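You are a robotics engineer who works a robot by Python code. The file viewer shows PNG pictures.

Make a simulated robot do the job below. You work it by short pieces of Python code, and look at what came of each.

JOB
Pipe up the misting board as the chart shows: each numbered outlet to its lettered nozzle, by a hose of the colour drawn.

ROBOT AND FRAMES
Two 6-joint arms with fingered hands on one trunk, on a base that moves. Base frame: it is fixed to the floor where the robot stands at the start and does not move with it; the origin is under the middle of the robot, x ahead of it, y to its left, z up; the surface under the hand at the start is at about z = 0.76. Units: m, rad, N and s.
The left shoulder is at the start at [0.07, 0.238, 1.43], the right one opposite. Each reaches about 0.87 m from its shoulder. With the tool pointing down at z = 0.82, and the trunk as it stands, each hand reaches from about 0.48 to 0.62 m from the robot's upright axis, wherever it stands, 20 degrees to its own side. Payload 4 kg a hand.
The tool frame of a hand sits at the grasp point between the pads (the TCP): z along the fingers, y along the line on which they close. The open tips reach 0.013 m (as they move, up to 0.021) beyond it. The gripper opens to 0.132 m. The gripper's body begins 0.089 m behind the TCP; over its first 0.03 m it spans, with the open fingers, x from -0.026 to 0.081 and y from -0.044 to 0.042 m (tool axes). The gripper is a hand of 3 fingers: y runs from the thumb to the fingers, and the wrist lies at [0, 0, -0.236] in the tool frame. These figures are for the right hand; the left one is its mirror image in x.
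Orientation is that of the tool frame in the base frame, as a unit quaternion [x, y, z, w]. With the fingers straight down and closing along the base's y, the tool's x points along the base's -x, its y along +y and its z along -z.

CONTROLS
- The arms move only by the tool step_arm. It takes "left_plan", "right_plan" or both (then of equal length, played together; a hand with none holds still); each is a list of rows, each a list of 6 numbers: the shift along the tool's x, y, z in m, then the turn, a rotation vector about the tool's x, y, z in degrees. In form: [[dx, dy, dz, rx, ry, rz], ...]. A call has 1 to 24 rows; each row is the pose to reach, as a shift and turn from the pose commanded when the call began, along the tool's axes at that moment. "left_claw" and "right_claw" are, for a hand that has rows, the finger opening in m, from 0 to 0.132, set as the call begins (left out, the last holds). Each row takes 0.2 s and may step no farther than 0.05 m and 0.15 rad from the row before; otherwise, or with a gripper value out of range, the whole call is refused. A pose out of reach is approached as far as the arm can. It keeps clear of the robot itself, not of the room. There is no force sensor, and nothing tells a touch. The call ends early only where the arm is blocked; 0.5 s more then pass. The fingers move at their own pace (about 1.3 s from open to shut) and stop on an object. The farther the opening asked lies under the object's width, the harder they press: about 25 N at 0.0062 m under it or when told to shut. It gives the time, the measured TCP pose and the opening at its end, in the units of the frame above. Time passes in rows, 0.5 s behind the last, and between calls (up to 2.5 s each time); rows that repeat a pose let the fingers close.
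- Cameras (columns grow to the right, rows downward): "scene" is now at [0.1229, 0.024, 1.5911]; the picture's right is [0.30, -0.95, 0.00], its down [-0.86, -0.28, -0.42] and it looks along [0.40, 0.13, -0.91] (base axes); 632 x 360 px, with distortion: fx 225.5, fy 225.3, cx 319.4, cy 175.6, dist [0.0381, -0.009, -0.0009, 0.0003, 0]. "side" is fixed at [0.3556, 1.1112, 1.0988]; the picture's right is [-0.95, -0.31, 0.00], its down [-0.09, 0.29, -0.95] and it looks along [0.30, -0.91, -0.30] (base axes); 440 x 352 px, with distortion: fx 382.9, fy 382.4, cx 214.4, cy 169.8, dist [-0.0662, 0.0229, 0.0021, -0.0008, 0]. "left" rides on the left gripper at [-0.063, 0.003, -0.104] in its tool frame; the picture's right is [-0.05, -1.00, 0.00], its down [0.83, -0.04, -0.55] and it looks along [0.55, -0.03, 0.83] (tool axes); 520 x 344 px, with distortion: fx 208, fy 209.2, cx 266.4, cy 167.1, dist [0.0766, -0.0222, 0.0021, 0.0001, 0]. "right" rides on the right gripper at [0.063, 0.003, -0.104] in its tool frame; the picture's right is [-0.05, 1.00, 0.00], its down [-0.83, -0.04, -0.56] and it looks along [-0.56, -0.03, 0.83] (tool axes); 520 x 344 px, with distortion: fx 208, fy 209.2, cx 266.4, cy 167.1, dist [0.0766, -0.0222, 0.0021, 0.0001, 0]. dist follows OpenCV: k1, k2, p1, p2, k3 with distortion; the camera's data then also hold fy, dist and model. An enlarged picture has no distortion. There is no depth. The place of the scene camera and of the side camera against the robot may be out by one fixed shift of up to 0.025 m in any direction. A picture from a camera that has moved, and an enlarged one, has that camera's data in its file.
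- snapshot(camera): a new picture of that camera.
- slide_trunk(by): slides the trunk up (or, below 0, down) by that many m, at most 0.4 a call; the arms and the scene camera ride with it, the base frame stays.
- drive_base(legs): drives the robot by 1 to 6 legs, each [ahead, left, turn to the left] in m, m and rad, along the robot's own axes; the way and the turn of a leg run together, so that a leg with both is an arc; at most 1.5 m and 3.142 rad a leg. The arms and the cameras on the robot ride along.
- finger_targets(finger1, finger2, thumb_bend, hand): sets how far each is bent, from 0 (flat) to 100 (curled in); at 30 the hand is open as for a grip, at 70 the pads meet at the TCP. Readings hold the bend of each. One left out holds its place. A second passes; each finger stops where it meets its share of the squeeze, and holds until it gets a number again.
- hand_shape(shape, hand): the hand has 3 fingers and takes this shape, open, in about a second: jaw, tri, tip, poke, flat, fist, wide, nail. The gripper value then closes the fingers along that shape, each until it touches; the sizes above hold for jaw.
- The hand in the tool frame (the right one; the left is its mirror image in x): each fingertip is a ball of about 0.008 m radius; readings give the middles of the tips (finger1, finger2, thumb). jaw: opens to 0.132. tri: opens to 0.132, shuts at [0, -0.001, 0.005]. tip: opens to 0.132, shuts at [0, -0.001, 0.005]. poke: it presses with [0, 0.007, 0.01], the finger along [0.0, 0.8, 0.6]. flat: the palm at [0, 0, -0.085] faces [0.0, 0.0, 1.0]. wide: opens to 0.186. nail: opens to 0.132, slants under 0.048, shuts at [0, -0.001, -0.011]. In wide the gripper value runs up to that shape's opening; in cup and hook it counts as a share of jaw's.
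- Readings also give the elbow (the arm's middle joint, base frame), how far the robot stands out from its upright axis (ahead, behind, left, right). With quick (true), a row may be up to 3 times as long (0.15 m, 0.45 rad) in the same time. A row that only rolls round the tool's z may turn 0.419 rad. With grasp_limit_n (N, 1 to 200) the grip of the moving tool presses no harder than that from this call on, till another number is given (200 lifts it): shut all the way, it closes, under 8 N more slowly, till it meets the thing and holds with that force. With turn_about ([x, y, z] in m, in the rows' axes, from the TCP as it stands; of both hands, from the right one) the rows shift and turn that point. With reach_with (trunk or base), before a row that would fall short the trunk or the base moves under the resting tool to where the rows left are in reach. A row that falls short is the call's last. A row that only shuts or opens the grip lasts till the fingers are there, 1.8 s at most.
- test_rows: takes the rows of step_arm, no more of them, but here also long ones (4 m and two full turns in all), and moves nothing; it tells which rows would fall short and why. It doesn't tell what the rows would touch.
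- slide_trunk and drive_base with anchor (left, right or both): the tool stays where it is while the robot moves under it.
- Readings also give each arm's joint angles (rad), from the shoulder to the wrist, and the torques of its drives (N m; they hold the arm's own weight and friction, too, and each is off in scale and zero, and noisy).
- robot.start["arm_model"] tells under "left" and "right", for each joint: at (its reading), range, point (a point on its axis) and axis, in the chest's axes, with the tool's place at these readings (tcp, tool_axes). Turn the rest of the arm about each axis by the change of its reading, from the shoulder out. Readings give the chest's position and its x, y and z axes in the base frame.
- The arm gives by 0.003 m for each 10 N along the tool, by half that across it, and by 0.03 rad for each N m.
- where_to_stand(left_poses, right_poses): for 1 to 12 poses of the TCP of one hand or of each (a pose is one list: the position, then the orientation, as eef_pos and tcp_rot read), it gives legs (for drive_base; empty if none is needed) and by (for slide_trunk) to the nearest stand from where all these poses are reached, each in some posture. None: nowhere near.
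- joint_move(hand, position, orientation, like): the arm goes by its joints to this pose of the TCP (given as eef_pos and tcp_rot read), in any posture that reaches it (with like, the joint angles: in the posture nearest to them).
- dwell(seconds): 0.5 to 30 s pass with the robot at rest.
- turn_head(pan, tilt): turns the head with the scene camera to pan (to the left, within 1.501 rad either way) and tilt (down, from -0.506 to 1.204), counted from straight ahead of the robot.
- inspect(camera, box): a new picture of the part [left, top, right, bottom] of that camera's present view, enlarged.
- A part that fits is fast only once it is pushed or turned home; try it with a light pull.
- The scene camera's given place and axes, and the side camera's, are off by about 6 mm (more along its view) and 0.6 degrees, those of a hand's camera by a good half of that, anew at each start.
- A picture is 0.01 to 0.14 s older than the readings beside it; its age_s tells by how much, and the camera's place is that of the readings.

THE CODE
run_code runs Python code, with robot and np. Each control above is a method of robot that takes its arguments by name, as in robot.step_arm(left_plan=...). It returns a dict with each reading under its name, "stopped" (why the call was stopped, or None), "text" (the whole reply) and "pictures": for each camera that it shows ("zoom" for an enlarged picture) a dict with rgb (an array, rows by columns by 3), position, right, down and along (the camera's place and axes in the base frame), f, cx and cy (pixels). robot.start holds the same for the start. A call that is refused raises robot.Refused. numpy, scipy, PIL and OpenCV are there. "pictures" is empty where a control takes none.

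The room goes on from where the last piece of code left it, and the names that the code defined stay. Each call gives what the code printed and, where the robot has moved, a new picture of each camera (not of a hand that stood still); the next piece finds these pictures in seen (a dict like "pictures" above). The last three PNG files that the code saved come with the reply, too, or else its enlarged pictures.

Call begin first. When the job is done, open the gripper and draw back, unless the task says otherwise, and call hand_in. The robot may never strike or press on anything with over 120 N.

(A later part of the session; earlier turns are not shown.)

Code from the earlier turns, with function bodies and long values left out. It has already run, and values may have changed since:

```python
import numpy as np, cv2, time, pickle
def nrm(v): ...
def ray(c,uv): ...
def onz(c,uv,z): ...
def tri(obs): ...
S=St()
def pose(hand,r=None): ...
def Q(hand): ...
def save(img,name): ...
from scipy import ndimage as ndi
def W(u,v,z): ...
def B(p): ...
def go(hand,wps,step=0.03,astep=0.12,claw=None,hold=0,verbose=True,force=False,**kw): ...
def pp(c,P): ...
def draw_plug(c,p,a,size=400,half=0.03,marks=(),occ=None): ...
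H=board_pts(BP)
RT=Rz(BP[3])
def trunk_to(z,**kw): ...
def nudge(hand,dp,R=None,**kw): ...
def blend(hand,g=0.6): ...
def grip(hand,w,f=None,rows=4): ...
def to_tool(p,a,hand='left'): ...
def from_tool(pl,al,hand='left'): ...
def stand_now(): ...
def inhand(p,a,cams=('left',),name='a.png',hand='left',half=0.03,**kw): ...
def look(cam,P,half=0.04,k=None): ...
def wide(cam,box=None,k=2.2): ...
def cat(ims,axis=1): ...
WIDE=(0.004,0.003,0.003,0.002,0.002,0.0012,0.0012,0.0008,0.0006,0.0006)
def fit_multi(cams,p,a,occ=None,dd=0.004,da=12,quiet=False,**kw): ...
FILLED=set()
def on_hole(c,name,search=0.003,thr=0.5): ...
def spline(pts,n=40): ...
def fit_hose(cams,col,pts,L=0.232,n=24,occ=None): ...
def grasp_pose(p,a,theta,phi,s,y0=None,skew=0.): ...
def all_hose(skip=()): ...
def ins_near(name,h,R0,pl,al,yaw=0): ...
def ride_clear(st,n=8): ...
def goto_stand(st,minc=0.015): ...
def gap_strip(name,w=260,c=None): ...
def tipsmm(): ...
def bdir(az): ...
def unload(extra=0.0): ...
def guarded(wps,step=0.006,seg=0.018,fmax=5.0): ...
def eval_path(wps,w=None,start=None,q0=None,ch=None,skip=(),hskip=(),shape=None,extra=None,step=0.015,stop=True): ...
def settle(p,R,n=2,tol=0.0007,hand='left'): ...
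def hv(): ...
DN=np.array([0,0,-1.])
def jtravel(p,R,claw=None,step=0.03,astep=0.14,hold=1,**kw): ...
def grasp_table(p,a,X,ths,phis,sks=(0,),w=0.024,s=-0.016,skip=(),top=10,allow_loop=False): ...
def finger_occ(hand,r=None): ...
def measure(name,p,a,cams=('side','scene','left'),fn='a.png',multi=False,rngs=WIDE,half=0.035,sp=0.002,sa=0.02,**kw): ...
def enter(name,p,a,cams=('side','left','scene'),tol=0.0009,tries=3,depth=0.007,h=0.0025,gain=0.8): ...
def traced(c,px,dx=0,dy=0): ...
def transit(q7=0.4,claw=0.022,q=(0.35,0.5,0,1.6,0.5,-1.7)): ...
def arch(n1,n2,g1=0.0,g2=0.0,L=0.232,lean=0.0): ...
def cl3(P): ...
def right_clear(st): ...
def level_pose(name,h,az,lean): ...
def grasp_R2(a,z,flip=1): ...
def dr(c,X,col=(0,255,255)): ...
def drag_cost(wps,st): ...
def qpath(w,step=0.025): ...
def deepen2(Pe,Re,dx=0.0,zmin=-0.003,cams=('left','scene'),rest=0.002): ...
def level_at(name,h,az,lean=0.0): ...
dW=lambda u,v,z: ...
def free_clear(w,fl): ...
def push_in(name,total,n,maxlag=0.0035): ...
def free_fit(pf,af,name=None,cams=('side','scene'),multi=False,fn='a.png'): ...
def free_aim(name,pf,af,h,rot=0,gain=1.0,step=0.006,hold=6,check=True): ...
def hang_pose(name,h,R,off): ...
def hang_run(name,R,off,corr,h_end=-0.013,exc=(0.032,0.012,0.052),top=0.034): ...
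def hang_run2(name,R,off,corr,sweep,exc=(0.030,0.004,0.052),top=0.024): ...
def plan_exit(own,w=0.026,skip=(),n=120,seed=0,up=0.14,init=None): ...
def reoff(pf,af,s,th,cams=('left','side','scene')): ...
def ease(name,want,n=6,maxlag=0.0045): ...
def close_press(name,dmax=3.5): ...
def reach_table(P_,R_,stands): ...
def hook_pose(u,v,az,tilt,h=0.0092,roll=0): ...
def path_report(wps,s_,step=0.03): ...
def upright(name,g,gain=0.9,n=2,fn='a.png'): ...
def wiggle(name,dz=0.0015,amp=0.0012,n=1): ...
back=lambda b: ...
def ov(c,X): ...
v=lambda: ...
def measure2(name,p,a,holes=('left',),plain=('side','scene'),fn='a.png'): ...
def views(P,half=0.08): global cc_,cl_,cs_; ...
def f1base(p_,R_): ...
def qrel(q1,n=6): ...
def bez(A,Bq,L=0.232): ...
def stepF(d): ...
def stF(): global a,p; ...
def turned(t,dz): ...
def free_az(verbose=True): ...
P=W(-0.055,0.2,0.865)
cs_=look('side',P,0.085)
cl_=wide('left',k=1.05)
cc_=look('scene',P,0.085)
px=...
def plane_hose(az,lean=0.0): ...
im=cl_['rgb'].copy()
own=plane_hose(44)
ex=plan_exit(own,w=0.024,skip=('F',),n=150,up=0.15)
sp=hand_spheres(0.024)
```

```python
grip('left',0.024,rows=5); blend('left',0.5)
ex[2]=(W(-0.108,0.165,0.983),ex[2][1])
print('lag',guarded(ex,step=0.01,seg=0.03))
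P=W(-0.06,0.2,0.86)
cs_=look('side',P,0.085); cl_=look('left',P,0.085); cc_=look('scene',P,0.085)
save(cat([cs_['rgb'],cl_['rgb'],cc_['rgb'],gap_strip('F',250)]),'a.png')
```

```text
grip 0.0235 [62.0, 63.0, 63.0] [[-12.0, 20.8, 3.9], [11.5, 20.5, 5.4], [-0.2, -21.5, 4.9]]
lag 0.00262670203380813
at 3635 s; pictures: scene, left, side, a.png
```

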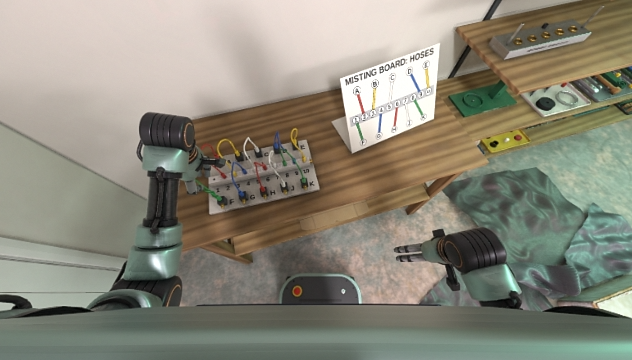

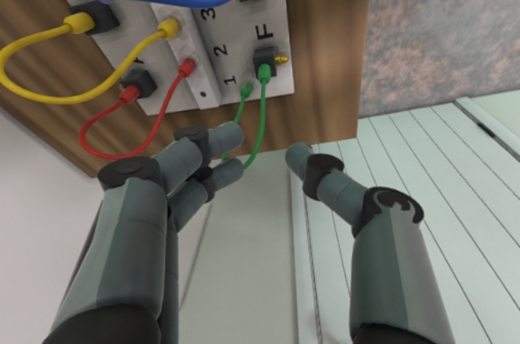

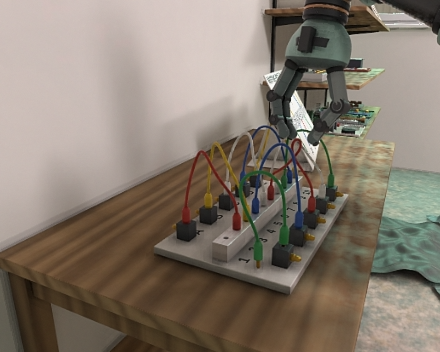

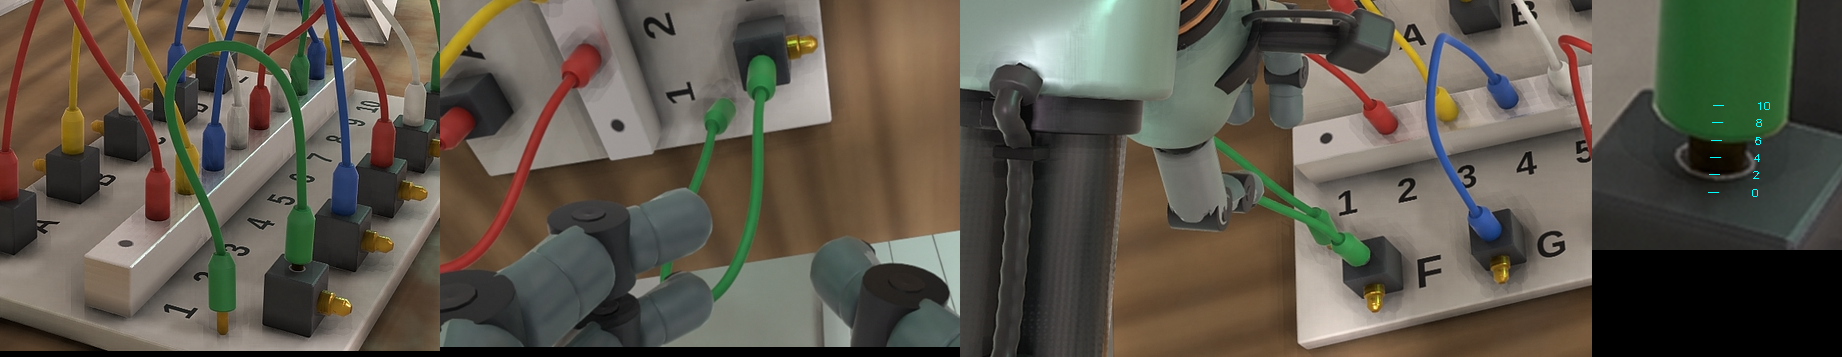

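```python
Pt=onz(cs_,(223,334),0.7755); pf,af=free_fit(Pt+[0,0,0.014],DN,cams=('side','left','scene'),multi=True,fn='b.png')
c1=traced(cs_,[(301,207),(301,160),(295,105),(272,62),(228,45),(188,60),(170,105),(182,165),(207,215),(219,255)])
c2=traced(cl_,[(759,93),(758,150),(750,215),(735,268),(712,300),(685,312),(668,290),(672,240),(692,190),(706,155),(714,125)],dx=440)
X0=plane_hose(46); X0[0]=H['F']+[0,0,0.034]; X0[-1]=pf-af*0.028
X=fit_hose([c1,c2],'green',np.vstack([X0[::4],X0[-1:]])); print(np.round(B(X[::6]),3))
save(cat([ov(cs_,X),ov(cl_,X),ov(cc_,X)]),'a.png')
HOSES.pop('cur',None)
gt=grasp_table(pf,af,X,[-28,-36,-45,-53],range(0,130,10),top=12)
```

```text
t 3634.5 free tip [-0.0668  0.2057  0.7766] axis [-0.102  0.166 -0.981] free-held [  38.4   39.4 -168.5] [(57, 70), (32, 62), (12, 62)] 
[[-0.095  0.176  0.84 ]
 [-0.096  0.183  0.87 ]
 [-0.093  0.191  0.9  ]
 [-0.081  0.202  0.925]
 [-0.053  0.21   0.925]
 [-0.043  0.221  0.899]
 [-0.047  0.216  0.869]
 [-0.057  0.207  0.841]]
0 th -45 phi 60 skew 0 clear 4.6 own 5.0 others 32.9 loop 0 z [-0.42 -0.49 -0.76] y [-0.86  0.48  0.17]
1 th -45 phi 70 skew 0 clear 4.0 own 6.7 others 41.3 loop 0 z [-0.31 -0.54 -0.78] y [-0.93  0.32  0.15]
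2 th -53 phi 70 skew 0 clear 3.6 own 8.1 others 44.6 loop 0 z [-0.33 -0.64 -0.69] y [-0.93  0.32  0.15]
3 th -45 phi 50 skew 0 clear 3.8 own 3.3 others 23.8 loop 0 z [-0.52 -0.42 -0.74] y [-0.76  0.62  0.18]
4 th -36 phi 60 skew 0 clear 5.0 own 1.6 others 26.2 loop 0 z [-0.37 -0.37 -0.85] y [-0.86  0.48  0.17]
5 th -36 phi 50 skew 0 clear 6.4 own -1.2 others 15.8 loop 0 z [-0.46 -0.32 -0.83] y [-0.76  0.62  0.18]
6 th -53 phi 80 skew 0 clear 2.4 own 9.8 others 50.8 loop 0 z [-0.2  -0.68 -0.71] y [-0.98  0.15  0.13]
7 th -45 phi 40 skew 0 clear 3.2 own 1.6 others 13.8 loop 0 z [-0.61 -0.34 -0.72] y [-0.64  0.74  0.19]
8 th -53 phi 60 skew 0 clear 2.2 own 6.5 others 37.2 loop 0 z [-0.46 -0.59 -0.67] y [-0.86  0.48  0.17]
9 th -36 phi 40 skew 0 clear 5.0 own -2.6 others 5.4 loop 0 z [-0.53 -0.25 -0.81] y [-0.64  0.74  0.19]
10 th -45 phi 80 skew 0 clear 1.4 own 7.4 others 47.9 loop 0 z [-0.19 -0.57 -0.8 ] y [-0.98  0.15  0.13]
11 th -53 phi 50 skew 0 clear 1.0 own 5.1 others 28.9 loop 0 z [-0.57 -0.51 -0.64] y [-0.76  0.62  0.18]
at 3635 s; pictures: b.png, a.png
```

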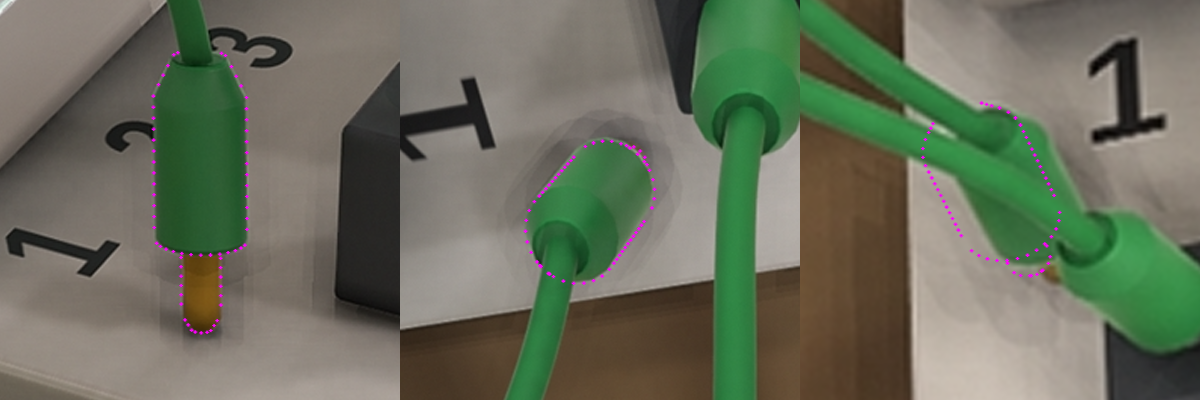

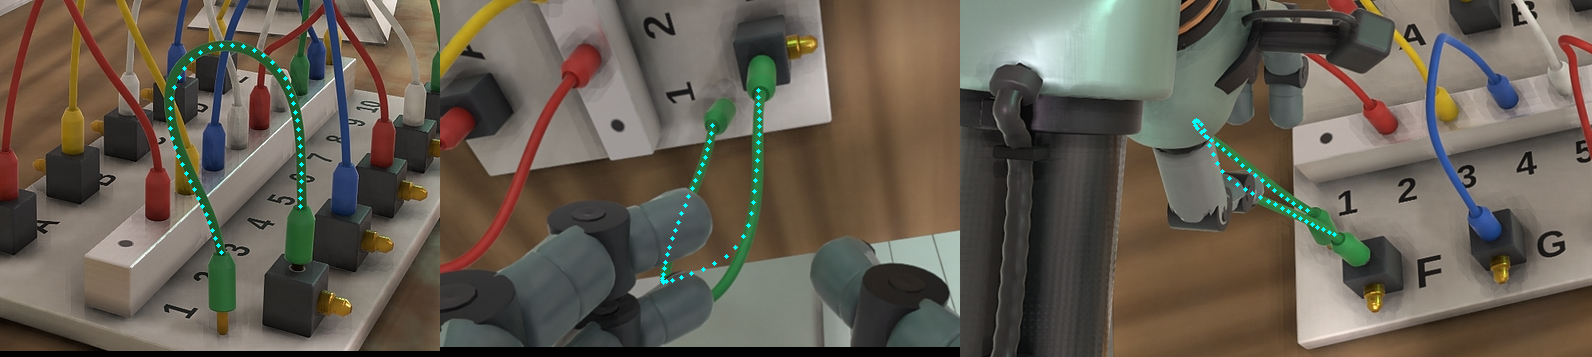

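```python
hp=all_hose()
pg,Rg=grasp_pose(pf,af,-49,66,-0.016); pl_=Rg.T@(pf-pg); al_=Rg.T@af
print(clearance(pg,Rg,sp=hand_spheres(0.024)))
for yaw in (-15,0,15):
    Pi,Ri=ins_near('1',-0.008,Rg,pl_,al_,yaw=yaw)
    print(yaw,np.round(np.degrees(np.arctan2(*(-Ri[:,2]@RT)[[1,0]]))),clearance(Pi,Ri,sp=hand_spheres(0.008),skip=('1',)),clearance(Pi,Ri,sp=hand_spheres(0.024),skip=('1',)),hose_clear(Pi,Ri,hp,sp=hand_spheres(0.024)),hose_clear(Pi,Ri,arch('F','1',0.006,0.006)[:-3],sp=hand_spheres(0.024)))
Pi,Ri=ins_near('1',-0.008,Rg,pl_,al_,yaw=0)
wps=[(pg-Rg[:,2]*0.06+[0,0,0.05],Rg),(pg-Rg[:,2]*0.05,Rg),(pg,Rg),(pg+[0,0,0.045],Rg),(Pi+[0,0,0.018],Ri),(Pi,Ri)]
res=[path_report(wps,(u,v,hd,z),step=0.07) for u in(-0.505,-0.54) for v in(-0.19,-0.11,-0.03,0.05) for hd in(0,-11) for z in(1.28,1.32)]
res.sort(key=lambda t:t[0])
for r in res[:8]: print(r,round(right_clear(r[1]),3))
```

```text
(np.float64(0.004332481193437864), 35)
-15 51.0 (np.float64(0.003003135160853594), 14) (np.float64(0.0030055189784443095), 14) 0.02000586354090412 0.016397489062288922
0 66.0 (np.float64(0.003003135160853594), 14) (np.float64(0.0040209228904758984), 14) 0.026102402913260263 0.01637416681090664
15 81.0 (np.float64(0.003003135160853594), 14) (np.float64(0.00537815637678472), 0) 0.026373306998179306 0.01637192490260921
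(np.float64(1.06), (-0.505, -0.11, -11, 1.32), array([ 0.15,  0.61,  0.  ,  0.71,  1.22, -1.98,  2.46]), array([ 0.45,  0.8 ,  0.  ,  1.2 ,  1.39, -1.84,  2.81]), np.float64(0.17), np.float64(0.118)) 0.071
(np.float64(1.86), (-0.505, -0.11, -11, 1.28), array([ 0.12,  0.67,  0.  ,  0.92,  1.33, -2.  ,  2.6 ]), array([ 0.37,  0.87,  0.  ,  1.32,  1.5 , -1.88,  2.92]), np.float64(0.169), np.float64(0.119)) 0.058
(np.float64(2.02), (-0.54, -0.03, -11, 1.32), array([ 0.28,  0.46,  0.  ,  0.71,  1.08, -2.  ,  2.56]), array([ 0.54,  0.61,  0.  ,  1.2 ,  1.24, -1.81,  2.93]), np.float64(0.17), np.float64(0.119)) 0.102
(np.float64(2.33), (-0.505, -0.03, -11, 1.32), array([ 0.14,  0.51,  0.  ,  0.98,  1.16, -1.95,  2.67]), array([ 0.35,  0.68,  0.  ,  1.37,  1.36, -1.81,  3.  ]), np.float64(0.17), np.float64(0.119)) 0.071
(np.float64(2.46), (-0.54, -0.11, -11, 1.32), array([ 0.32,  0.56,  0.  ,  0.19,  0.97, -2.01,  2.23]), array([ 0.8 ,  0.73,  0.  ,  1.02,  1.24, -1.77,  2.74]), np.float64(0.17), np.float64(0.115)) 0.102
(np.float64(3.86), (-0.505, -0.19, -11, 1.32), array([ 0.25,  0.68,  0.  ,  0.19,  0.99, -2.01,  2.12]), array([ 0.76,  0.87,  0.  ,  0.92,  1.3 , -1.81,  2.58]), np.float64(0.17), np.float64(0.109)) 0.071
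(np.float64(4.01), (-0.505, -0.19, -11, 1.28), array([ 0.19,  0.72,  0.  ,  0.43,  1.12, -2.01,  2.26]), array([ 0.63,  0.97,  0.  ,  1.07,  1.48, -1.92,  2.69]), np.float64(0.163), np.float64(0.108)) 0.058
(np.float64(4.85), (-0.54, -0.11, -11, 1.28), array([ 0.29,  0.61,  0.  ,  0.62,  1.16, -2.01,  2.47]), array([ 0.6 ,  0.82,  0.  ,  1.15,  1.4 , -1.92,  2.87]), np.float64(0.165), np.float64(0.116)) 0.093
at 3635 s; pictures: none, as the robot has not moved
```

```python
print([np.round(j['range'],2).tolist() for j in robot.start['arm_model']['left']['joints']] if 'joints' in robot.start['arm_model']['left'] else robot.start['arm_model']['left'].keys())
wps=[(pg-Rg[:,2]*0.06+[0,0,0.04],Rg),(pg,Rg),(Pi+[0,0,0.018],Ri),(Pi,Ri)]
res=[path_report(wps,(u,v,hd,z),step=0.2) for u in(-0.505,-0.53) for v in(-0.16,-0.11,-0.06,-0.01) for hd in(-11,-16,-22) for z in(1.32,1.35,1.38)]
res.sort(key=lambda t:t[0])
for r in res[:10]: print(r,round(right_clear(r[1]),3))
```

```text
dict_keys(['at', 'range', 'point', 'axis', 'slides', 'tcp', 'tool_axes'])
(0.0, (-0.505, -0.11, -16, 1.32), array([ 0.05,  0.72,  0.  ,  0.81,  1.4 , -1.84,  2.49]), array([ 0.29,  0.94,  0.  ,  1.17,  1.58, -1.75,  2.79]), np.float64(0.17), np.float64(0.119)) 0.092
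(0.0, (-0.505, -0.11, -16, 1.35), array([ 0.11,  0.67,  0.  ,  0.6 ,  1.29, -1.84,  2.36]), array([ 0.39,  0.87,  0.  ,  1.07,  1.48, -1.74,  2.72]), np.float64(0.17), np.float64(0.119)) 0.108
(0.0, (-0.505, -0.11, -22, 1.35), array([-0.16,  0.79,  0.  ,  0.7 ,  1.52, -1.72,  2.39]), array([ 0.18,  1.05,  0.  ,  1.12,  1.76, -1.63,  2.69]), np.float64(0.17), np.float64(0.119)) 0.133
(0.0, (-0.505, -0.06, -16, 1.38), array([ 0.11,  0.57,  0.  ,  0.61,  1.21, -1.8 ,  2.39]), array([ 0.39,  0.76,  0.  ,  1.12,  1.39, -1.69,  2.77]), np.float64(0.17), np.float64(0.119)) 0.129
(0.0, (-0.505, -0.06, -22, 1.38), array([-0.11,  0.68,  0.  ,  0.73,  1.41, -1.66,  2.43]), array([ 0.2 ,  0.92,  0.  ,  1.18,  1.63, -1.6 ,  2.77]), np.float64(0.17), np.float64(0.119)) 0.151
(0.0, (-0.53, -0.11, -22, 1.32), array([-0.06,  0.81,  0.  ,  0.7 ,  1.5 , -1.78,  2.43]), array([ 0.25,  1.06,  0.  ,  1.1 ,  1.74, -1.68,  2.73]), np.float64(0.17), np.float64(0.119)) 0.144
(np.float64(0.02), (-0.505, -0.16, -22, 1.32), array([-0.19,  0.87,  0.  ,  0.6 ,  1.53, -1.8 ,  2.31]), array([ 0.22,  1.15,  0.  ,  1.03,  1.86, -1.67,  2.59]), np.float64(0.17), np.float64(0.119)) 0.12
(np.float64(0.05), (-0.505, -0.11, -22, 1.32), array([-0.26,  0.86,  0.  ,  0.88,  1.64, -1.72,  2.5 ]), array([ 0.08,  1.16,  0.  ,  1.22,  1.9 , -1.61,  2.73]), np.float64(0.17), np.float64(0.119)) 0.12
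(np.float64(0.07), (-0.53, -0.06, -22, 1.35), array([-0.03,  0.71,  0.  ,  0.74,  1.42, -1.72,  2.48]), array([ 0.26,  0.94,  0.  ,  1.16,  1.63, -1.65,  2.81]), np.float64(0.17), np.float64(0.119)) 0.155
(np.float64(0.13), (-0.53, -0.06, -22, 1.38), array([ 0.04,  0.65,  0.  ,  0.46,  1.31, -1.73,  2.31]), array([ 0.4 ,  0.86,  0.  ,  1.05,  1.53, -1.64,  2.74]), np.float64(0.17), np.float64(0.119)) 0.17
at 3635 s; pictures: none, as the robot has not moved
```

```python
HOSES['cur']=X
transit(q7=2.2,q=(-0.03,0.7,0,2.05,0.78,-1.7),claw=0.024)
print(ride_clear((-0.507,-0.11,-16,1.403)))
goto_stand((-0.507,-0.11,-16,1.403))
Pap=pg-Rg[:,2]*0.085+[0,0,0.075]
print(B(Pap))
jtravel(Pap,Rg,claw=0.024)
trunk_to(1.335,anchor='left')
P=W(-0.06,0.2,0.86)
cs_=look('side',P,0.085); cl_=wide('left',k=1.05); cc_=look('scene',P,0.085)
save(cat([cs_['rgb'],cl_['rgb'],cc_['rgb']]),'a.png'); print(stand_now(),np.round(Q('left'),2))
```

```text
transit [-0.1006  0.1693  1.0094]
jroute try 0 clear 134.4 hoses 46.6 qc 0.00 [-0.03  0.7   0.    2.05  0.78 -1.7   2.2 ]
left B [-0.1004  0.1702  1.0088] err mm [ 0.2  0.9 -0.6] deg [ 0.04  0.24 -0.07] w 0.0235 q [-0.03  0.7   0.    2.06  0.78 -1.7   2.2 ]
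[np.float64(0.14951342403766746), np.float64(0.05779568651318699)]
base B [-0.5055 -0.1084] hd -16.41
[-0.0296  0.2519  0.946 ]
jroute try 8 clear 122.8 hoses 21.9 qc 0.00 [ 0.18  0.87  0.    0.96  1.43 -1.87  2.65]
left B [-0.0303  0.2536  0.9464] err mm [-0.7  1.8  0.4] deg [-0.34 -0.13  0.21] w 0.0235 q [ 0.17  0.87  0.    0.98  1.45 -1.87  2.66]
chest z 1.339
(np.float64(-0.505532217822467), np.float64(-0.10834839582038402), np.float64(-16.413896203682985), np.float64(1.339)) [ 0.07  1.03  0.    1.18  1.66 -1.87  2.81]
at 3645 s; pictures: scene, right, left, side, a.png
```

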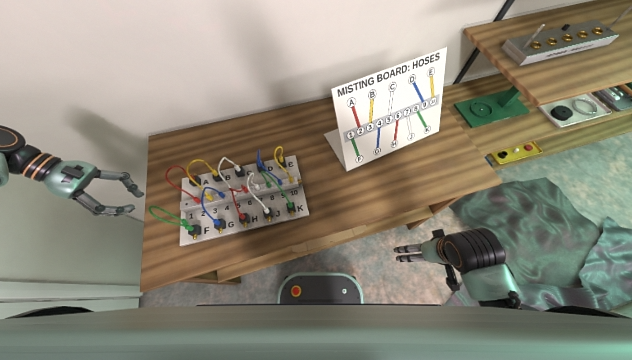

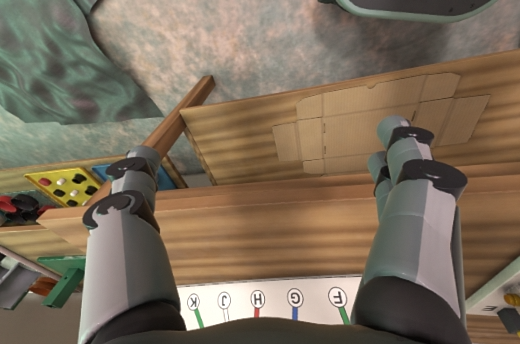

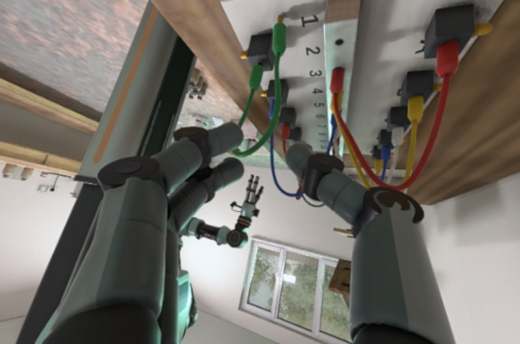

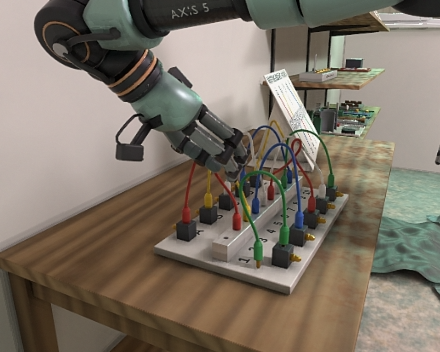

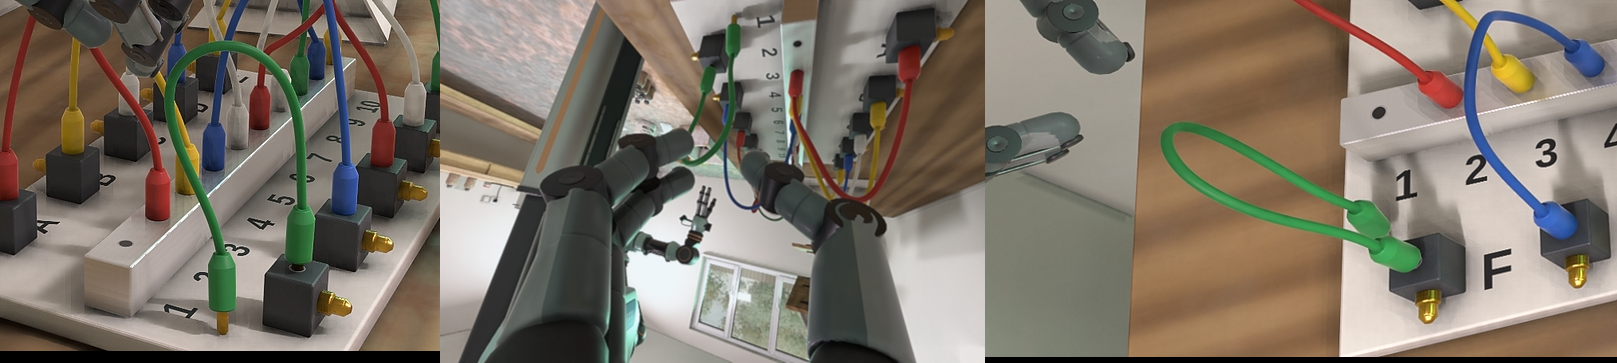

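```python
cc1,n=on_hole(cc_,'1'); print(n,pp(cc1,H['1'][None]),pp(cc_,H['1'][None]))
cs=[look('side',pf,0.035),look('left',pf,0.035),on_hole(look('scene',(pf+H['1'])/2,0.045),'1')[0]]
pf,af=fit_multi(cs,pf,DN,occ=finger_occ('left'),shift=0.0005)
save(cat([draw_plug(c_,pf,af,400,occ=finger_occ('left')) for c_ in S.fc]),'b.png')
c1=traced(cs_,[(301,207),(301,160),(295,105),(272,62),(228,45),(188,60),(170,105),(182,165),(207,215),(219,255)])
c2=traced(cc1,[(1377,244),(1320,231),(1250,210),(1195,180),(1168,145),(1183,127),(1230,137),(1290,173),(1355,209)],dx=985)
X0=plane_hose(50); X0[0]=H['F']+[0,0,0.034]; X0[-1]=pf-af*0.028
X=fit_hose([c1,c2],'green',np.vstack([X0[::4],X0[-1:]])); print(np.round(B(X[::6]),3))
save(cat([ov(cs_,X),ov(cl_,X),ov(cc1,X)]),'a.png')
HOSES.pop('cur',None)
gt=grasp_table(pf,af,X,[-40,-45,-50,-55],range(40,100,8),top=8); HOSES['cur']=X
```

```text
1 [[392.3144 111.8688]] [[387.849  109.8435]]
score 8.13 plug B [-0.0651  0.2021  0.7896] axis [-0.105  0.151 -0.983] inl [(66, 70), (53, 66), (46, 64)] shift [[-0.1, -0.0], [0.1, -0.2]]
[[-0.095  0.176  0.84 ]
 [-0.096  0.182  0.87 ]
 [-0.086  0.174  0.898]
 [-0.072  0.187  0.921]
 [-0.052  0.209  0.924]
 [-0.042  0.22   0.898]
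 [-0.047  0.215  0.869]
 [-0.057  0.206  0.841]]
0 th -45 phi 64 skew 0 clear 3.9 own 6.0 others 35.7 loop 0 z [-0.38 -0.53 -0.76] y [-0.89  0.42  0.16]
1 th -40 phi 56 skew 0 clear 4.6 own 3.8 others 25.7 loop 0 z [-0.44 -0.42 -0.8 ] y [-0.82  0.54  0.17]
2 th -45 phi 56 skew 0 clear 3.6 own 4.8 others 29.0 loop 0 z [-0.47 -0.48 -0.74] y [-0.82  0.54  0.17]
3 th -50 phi 72 skew 0 clear 3.6 own 8.1 others 44.1 loop 0 z [-0.3  -0.63 -0.72] y [-0.95  0.29  0.15]
4 th -40 phi 48 skew 0 clear 4.5 own 1.6 others 17.9 loop 0 z [-0.51 -0.36 -0.78] y [-0.74  0.65  0.18]
5 th -40 phi 64 skew 0 clear 3.4 own 3.5 others 32.9 loop 0 z [-0.36 -0.46 -0.81] y [-0.89  0.42  0.16]
6 th -45 phi 72 skew 0 clear 2.8 own 7.4 others 41.9 loop 0 z [-0.29 -0.56 -0.77] y [-0.95  0.29  0.15]
7 th -50 phi 64 skew 0 clear 2.9 own 6.9 others 38.4 loop 0 z [-0.4  -0.59 -0.7 ] y [-0.89  0.42  0.16]
at 3645 s; pictures: b.png, a.png
```

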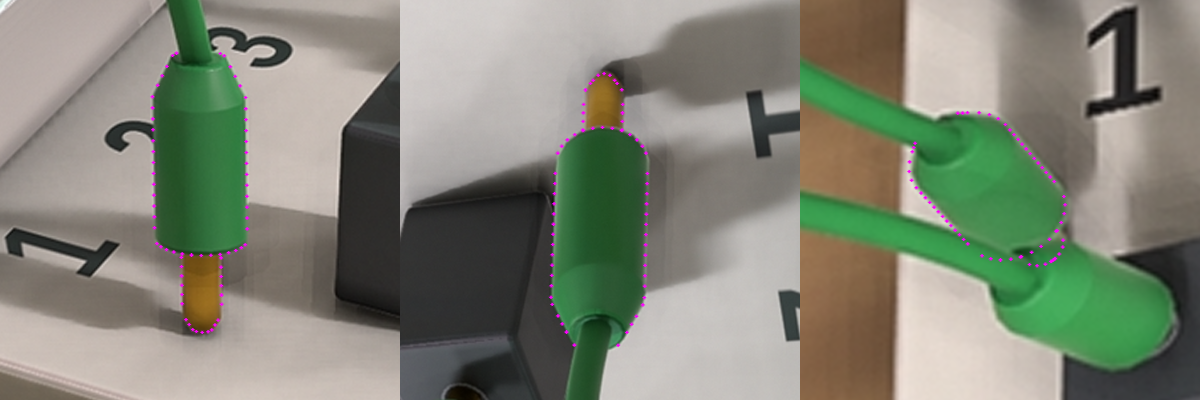

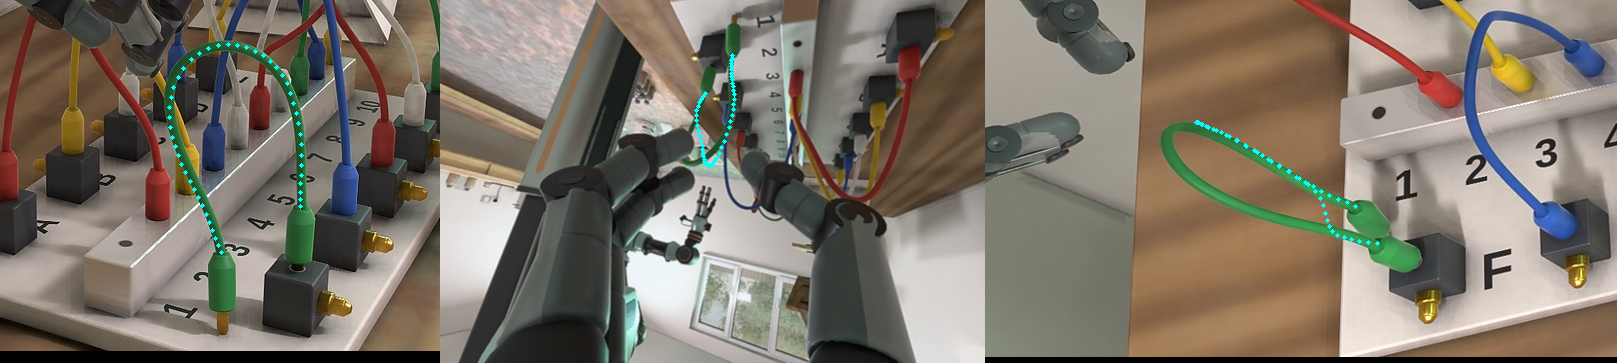

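```python
def dtw_tri(ca,cb):
    A=[ray(ca,q) for q in ca['poly']]; Bq=[ray(cb,q) for q in cb['poly']]; n,m=len(A),len(Bq); D=np.zeros((n,m))
    for i in range(n):
        for j in range(m): nn=nrm(np.cross(A[i][1],Bq[j][1])); D[i,j]=abs((A[i][0]-Bq[j][0])@nn)
    C=np.full((n+1,m+1),1e9); C[0,0]=0
    for i in range(n):
        for j in range(m): C[i+1,j+1]=D[i,j]+min(C[i,j],C[i,j+1]+0.0005,C[i+1,j]+0.0005)
    i,j=n,m; pr=[]
    while i>0 and j>0:
        pr.append((i-1,j-1)); k=np.argmin([C[i-1,j-1],C[i-1,j]+0.0005,C[i,j-1]+0.0005]); i,j=(i-1,j-1) if k==0 else (i-1,j) if k==1 else (i,j-1)
    P=np.array([tri([(ca,ca['poly'][i]),(cb,cb['poly'][j])])[0] for i,j in pr[::-1]]); P=ndi.gaussian_filter1d(P,2,axis=0,mode='nearest')
    return spline(P[np.r_[0:len(P)-1:5,len(P)-1]],48)
X=dtw_tri(c1,c2); print(np.round(B(X[::6]),3),np.linalg.norm(np.diff(X,axis=0),axis=1).sum())
save(cat([ov(cs_,X),ov(cl_,X),ov(cc1,X)]),'a.png')
HOSES.pop('cur',None)
gt=grasp_table(pf,af,X,[-45,-50,-55,-60],range(40,100,8),top=8); HOSES['cur']=X
```

```text
[[-0.095  0.177  0.843]
 [-0.096  0.185  0.873]
 [-0.094  0.194  0.902]
 [-0.082  0.207  0.927]
 [-0.055  0.218  0.927]
 [-0.042  0.22   0.9  ]
 [-0.046  0.215  0.87 ]
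 [-0.056  0.207  0.842]] 0.2423777322561285
0 th -45 phi 64 skew 0 clear 3.9 own 5.9 others 35.7 loop 0 z [-0.38 -0.53 -0.76] y [-0.89  0.42  0.16]
1 th -50 phi 72 skew 0 clear 3.6 own 8.1 others 44.1 loop 0 z [-0.3  -0.63 -0.72] y [-0.95  0.29  0.15]
2 th -45 phi 56 skew 0 clear 3.6 own 4.4 others 29.0 loop 0 z [-0.47 -0.48 -0.74] y [-0.82  0.54  0.17]
3 th -45 phi 72 skew 0 clear 2.8 own 6.6 others 41.9 loop 0 z [-0.29 -0.56 -0.77] y [-0.95  0.29  0.15]
4 th -50 phi 64 skew 0 clear 2.9 own 6.6 others 38.4 loop 0 z [-0.4  -0.59 -0.7 ] y [-0.89  0.42  0.16]
5 th -45 phi 48 skew 0 clear 2.9 own 3.2 others 21.4 loop 0 z [-0.54 -0.42 -0.73] y [-0.74  0.65  0.18]
6 th -60 phi 80 skew 0 clear 2.6 own 10.9 others 52.0 loop 0 z [-0.2  -0.77 -0.61] y [-0.98  0.16  0.13]
7 th -55 phi 72 skew 0 clear 2.3 own 9.1 others 46.2 loop 0 z [-0.31 -0.69 -0.66] y [-0.95  0.29  0.15]
at 3645 s; pictures: a.png
```

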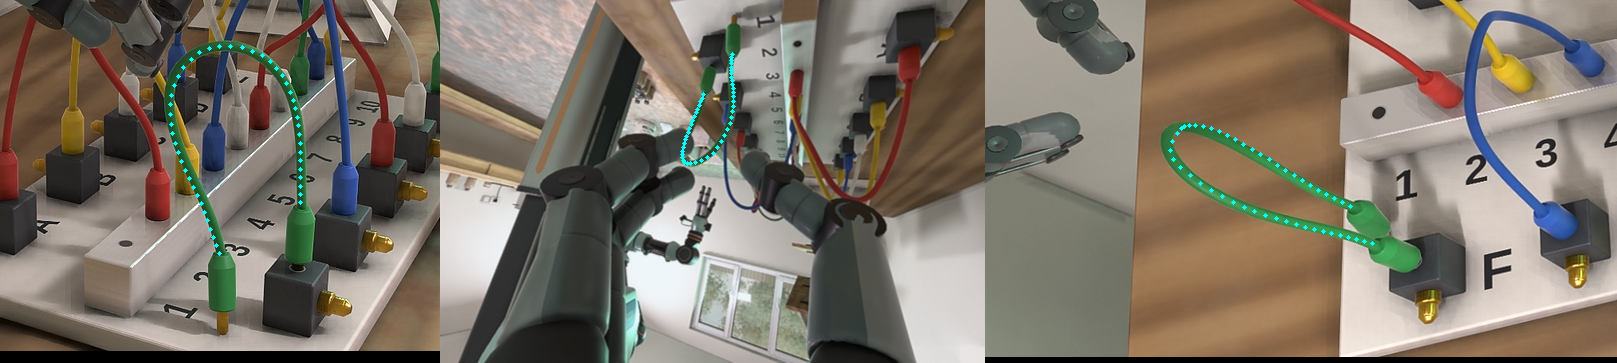

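```python
th_=-48; s_=-0.016
pg,Rg=grasp_pose(pf,af,th_,69,s_); z_=Rg[:,2]
wps=[(pg-z_*0.105+[0,0,0.045]+bdir(66)*0.005,Rg),(pg-z_*0.085+[0,0,0.005],Rg),(pg-z_*0.05,Rg),(pg-z_*0.02,Rg)]
r=eval_path(wps+[(pg,Rg)],w=0.023); print(r['c'],r['hc'],r['qc'],np.round(r['q'],2))
r=eval_path(wps,w=0.023); print(r['c'],r['hc'],r['qc'],np.round(r['q'],2))
if r['c']>0.002 and r['hc']>0.003 and r['qc']<50:
    go('left',wps[:3],step=0.012,hold=1,verbose=False); go('left',wps[3],step=0.008,hold=2,verbose=False); settle(*wps[3],n=1)
    pf,af,off,im=reoff(pf,af,s_,th_,cams=('left','side')); save(im,'a.png')
```

```text
0.004142797771266342 0.006480673519857956 0 [ 0.05  0.74  0.    1.04  1.39 -1.69  2.7 ]
0.012339987009568402 0.006480673519857956 0 [ 0.07  0.77  0.    1.03  1.42 -1.72  2.7 ]
plug B [-0.0652  0.2022  0.7893] axis [-0.096  0.164 -0.982] inl [(55, 70), (21, 36)] shift [[-0.1, -0.1]]
off [ 0.1 -0.8 19. ] al [-0.754 -0.009  0.657]
at 3650 s; pictures: scene, left, side, a.png
```

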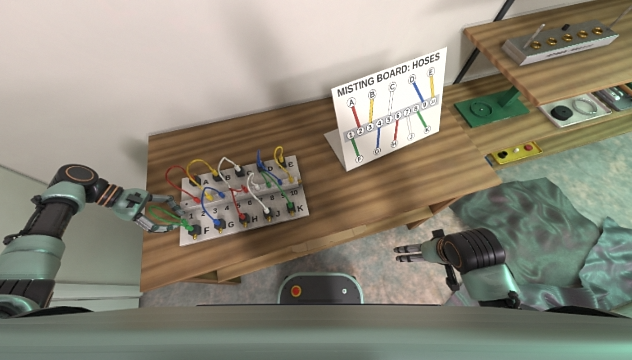

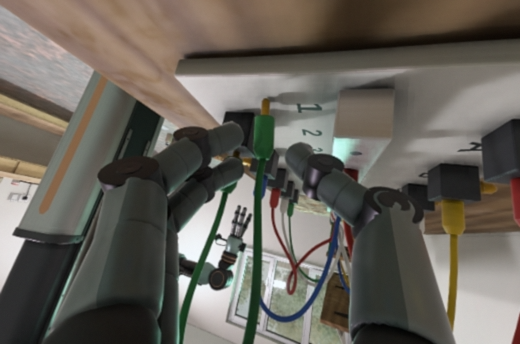

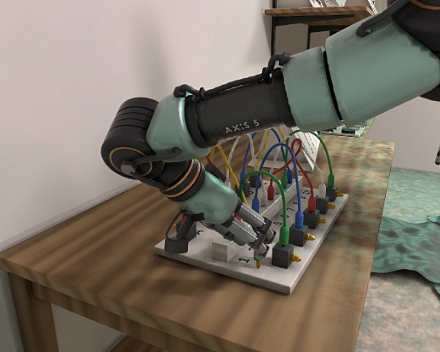

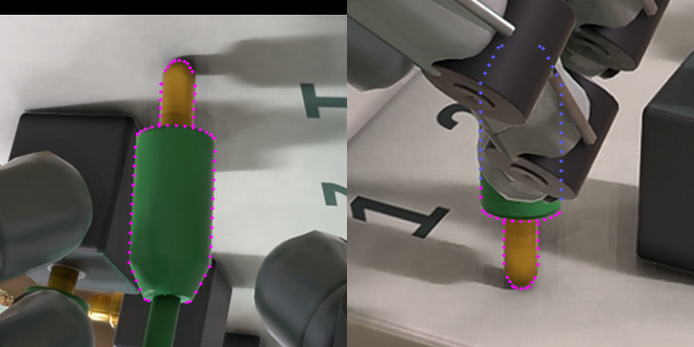

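```python
ims=[]
for i in range(3):
    nudge('left',pose('left')[1]@off,step=0.005,hold=3,verbose=False)
    pf,af,off,im=reoff(pf,af,s_,th_,cams=('left','side')); ims.append(im)
    if np.linalg.norm(off)<0.0011: break
save(cat(ims,0),'a.png')
```

```text
plug B [-0.0654  0.2026  0.7906] axis [-0.099  0.168 -0.981] inl [(40, 70), (33, 34)] shift [[0.0, -0.7]]
off [-0.7 -0.1 -0.5] al [-0.755 -0.005  0.655]
at 3651 s; pictures: scene, left, side, a.png
```

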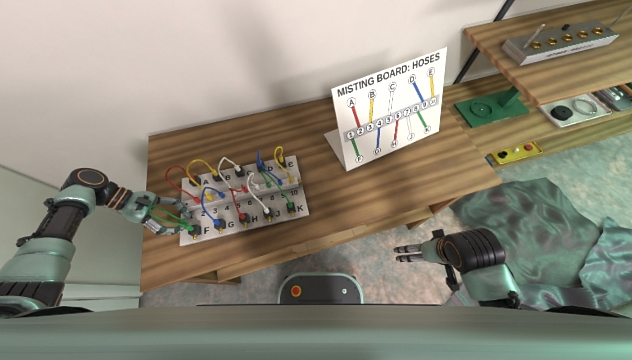

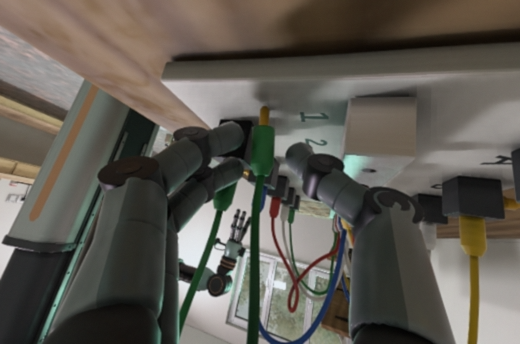

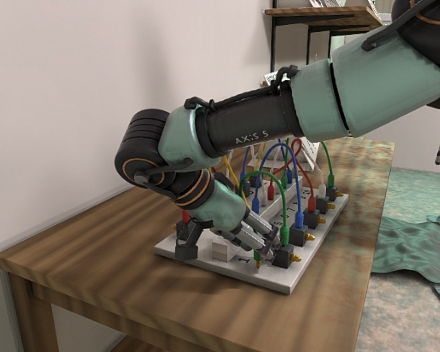

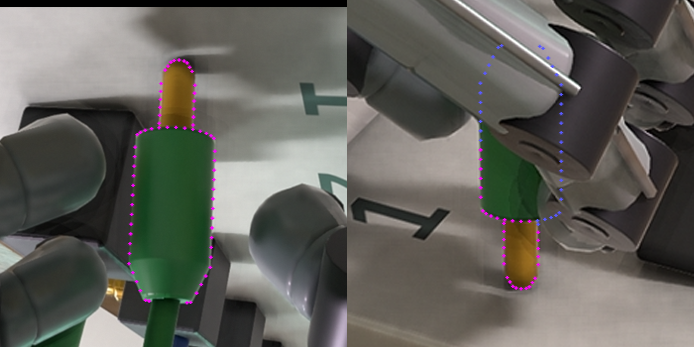

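```python
nudge('left',af*0.0012+pose('left')[1]@off*0.5,step=0.003,hold=3,verbose=False)
i0=hv(); grip('left',0,f=8,rows=7); i1=hv()
HOSES.pop('cur',None)
S.pl,S.al=to_tool(pf,af)
nudge('left',[0,0,0.008],step=0.003,hold=2,verbose=False)
p,a=from_tool(S.pl,S.al); p,a=inhand(p,a,cams=('left','side'),name=None,rngs=WIDE); print(tipsmm())
save(cat([i0,i1]+[draw_plug(c_,p,a,347,occ=finger_occ('left')) for c_ in S.fc]),'a.png')
```

```text
grip 0.0069 [66.0, 68.0, 69.0] [[-11.8, 14.2, 5.7], [12.0, 12.2, 4.6], [-0.2, -10.1, 4.4]]
plug B [-0.0646  0.199   0.7968] axis [-0.033  0.093 -0.995] inl [(37, 50), (14, 23)] shift [[0.3, -0.8]]
tool p [-10.6   1.   17.9] a [-0.7183 -0.0926  0.6896] theta 46.4 z at x=0: 7.7
tips s [ -8.7 -26.4 -15.7] r [15.7 10.7 12.9]
[[-11.8, 14.2, 5.7], [12.0, 12.2, 4.6], [-0.2, -10.1, 4.4]]
at 3656 s; pictures: scene, left, side, a.png
```

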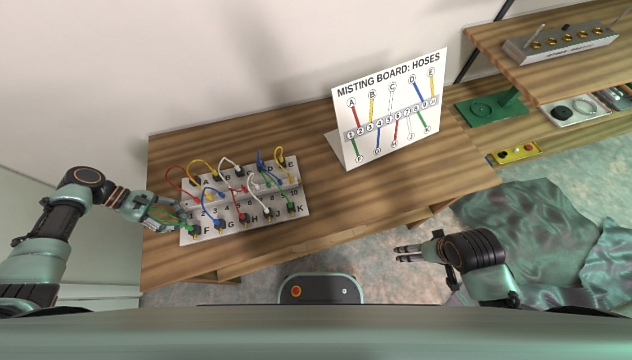

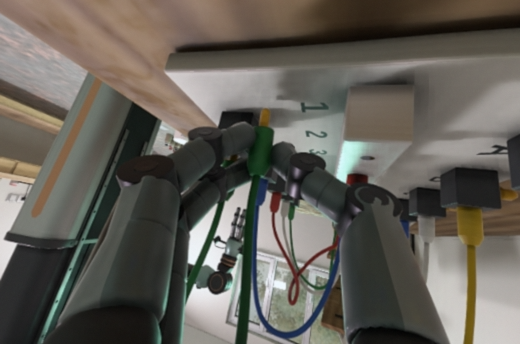

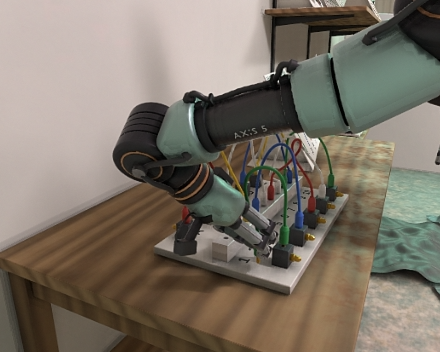

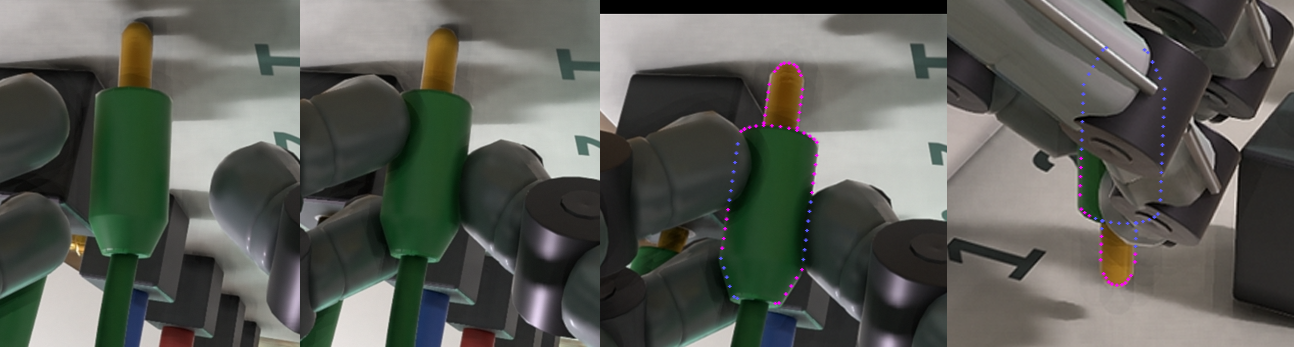

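```python
p0,R0=S.cmd['left']
P1,R1=ins_near('1',0.012,pose('left')[1],S.pl,S.al)
wps=[(p0+dW(0.008,0.002,0.022),R0),(np.r_[(p0*0.6+P1*0.4)[:2],P1[2]],R1),(P1,R1),(P1-[0,0,0.006],R1)]
r=eval_path(wps,w=0.007); print(r['c'],r['hc'],r['qc'],np.round(r['q'],2))
if r['c']>0.002 and r['hc']>0.003 and r['qc']<50:
    go('left',wps,step=0.007,astep=0.04,hold=3)
    p,a=from_tool(S.pl,S.al); p,a=inhand(p,a,cams=('left','side','scene'),name=None,rngs=WIDE)
    p,a,e=measure('1',p,a,cams=('side','scene','left'))
```

```text
0.015525966177790902 0.021170747773768855 0 [ 0.32  0.71  0.    0.81  1.33 -1.81  2.6 ]
left B [-0.0024  0.1959  0.8455] err mm [-0.8  0.6 -0.4] deg [-0.13  0.32 -0.02] w 0.0069 q [ 0.3   0.72  0.    0.82  1.35 -1.81  2.61]
plug B [-0.0062  0.1928  0.8261] axis [ 0.026 -0.003 -1.   ] inl [(39, 50), (15, 17), (22, 44)] shift [[0.8, 0.4], [-0.2, -0.6]]
tool p [-11.2   0.5  16.5] a [-0.7234 -0.122   0.6796] theta 47.2 z at x=0: 6.0
tips s [ -8.6 -26.4 -14.9] r [14.7 11.2 12.5]
tip-hole mm [0.75 2.48 6.86] axis [ 0.015 -0.019] vs hand [0.4 1.1 0.9] [(11, 14), (33, 40), (42, 54)] [1, 1, 1]
at 3660 s; pictures: scene, left, side, a.png
```

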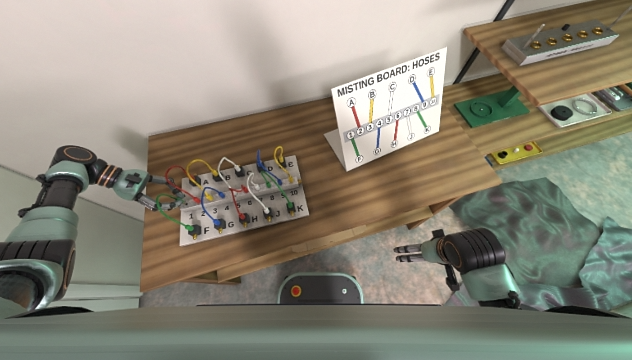

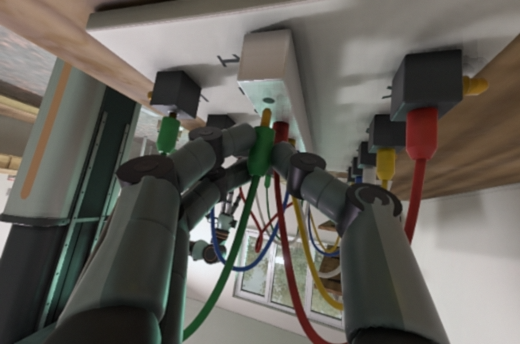

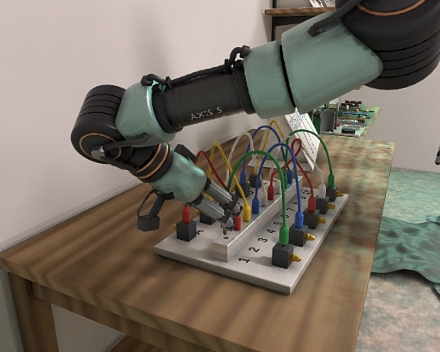

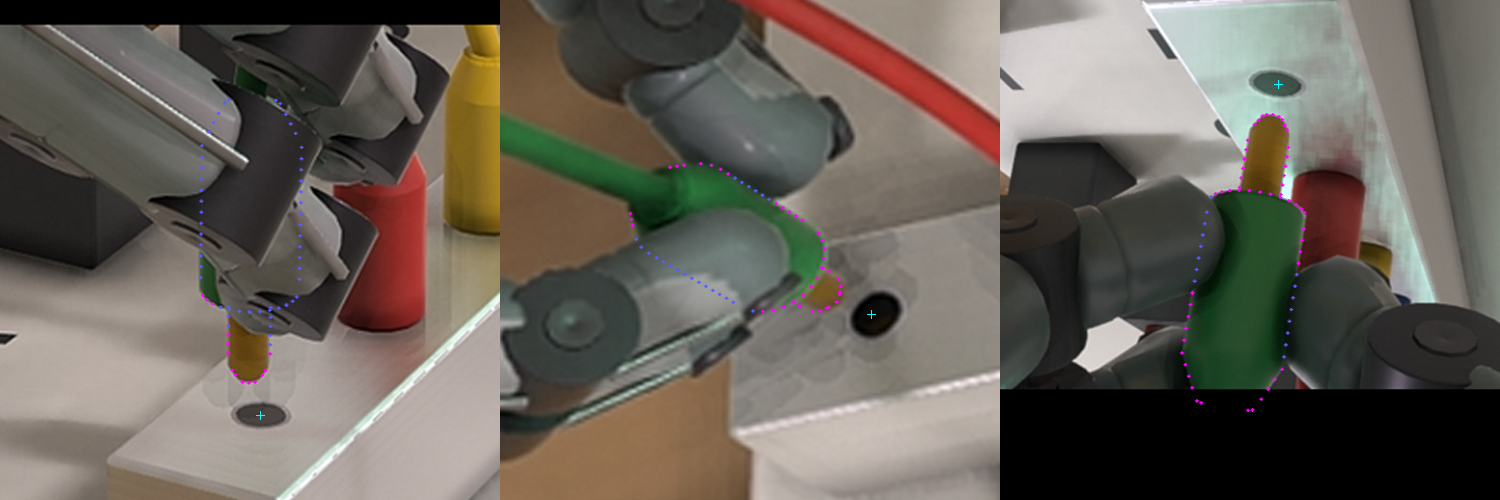

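```python
g,p,a=enter('1',p,a,depth=0.005); print(g)
```

```text
tip-hole mm [ 1.   -0.33  2.81] axis [0.004 0.006] vs hand [-0.3  1.6  1.1] [(14, 17), (47, 55), (27, 42)] [1, 1, 1]
tip-hole mm [-0.34  0.18  1.97] axis [0.01  0.002] vs hand [0.3 1.1 0.9] [(13, 17), (46, 55), (25, 42)] [1, 1, 1]
lag change 1.4 gap by the hand 10.4 [[-12.0, 13.3, 5.4], [12.0, 12.2, 4.6], [-0.2, -10.1, 4.4]]
0.01037391341040006
at 3663 s; pictures: scene, left, side, a.png
```

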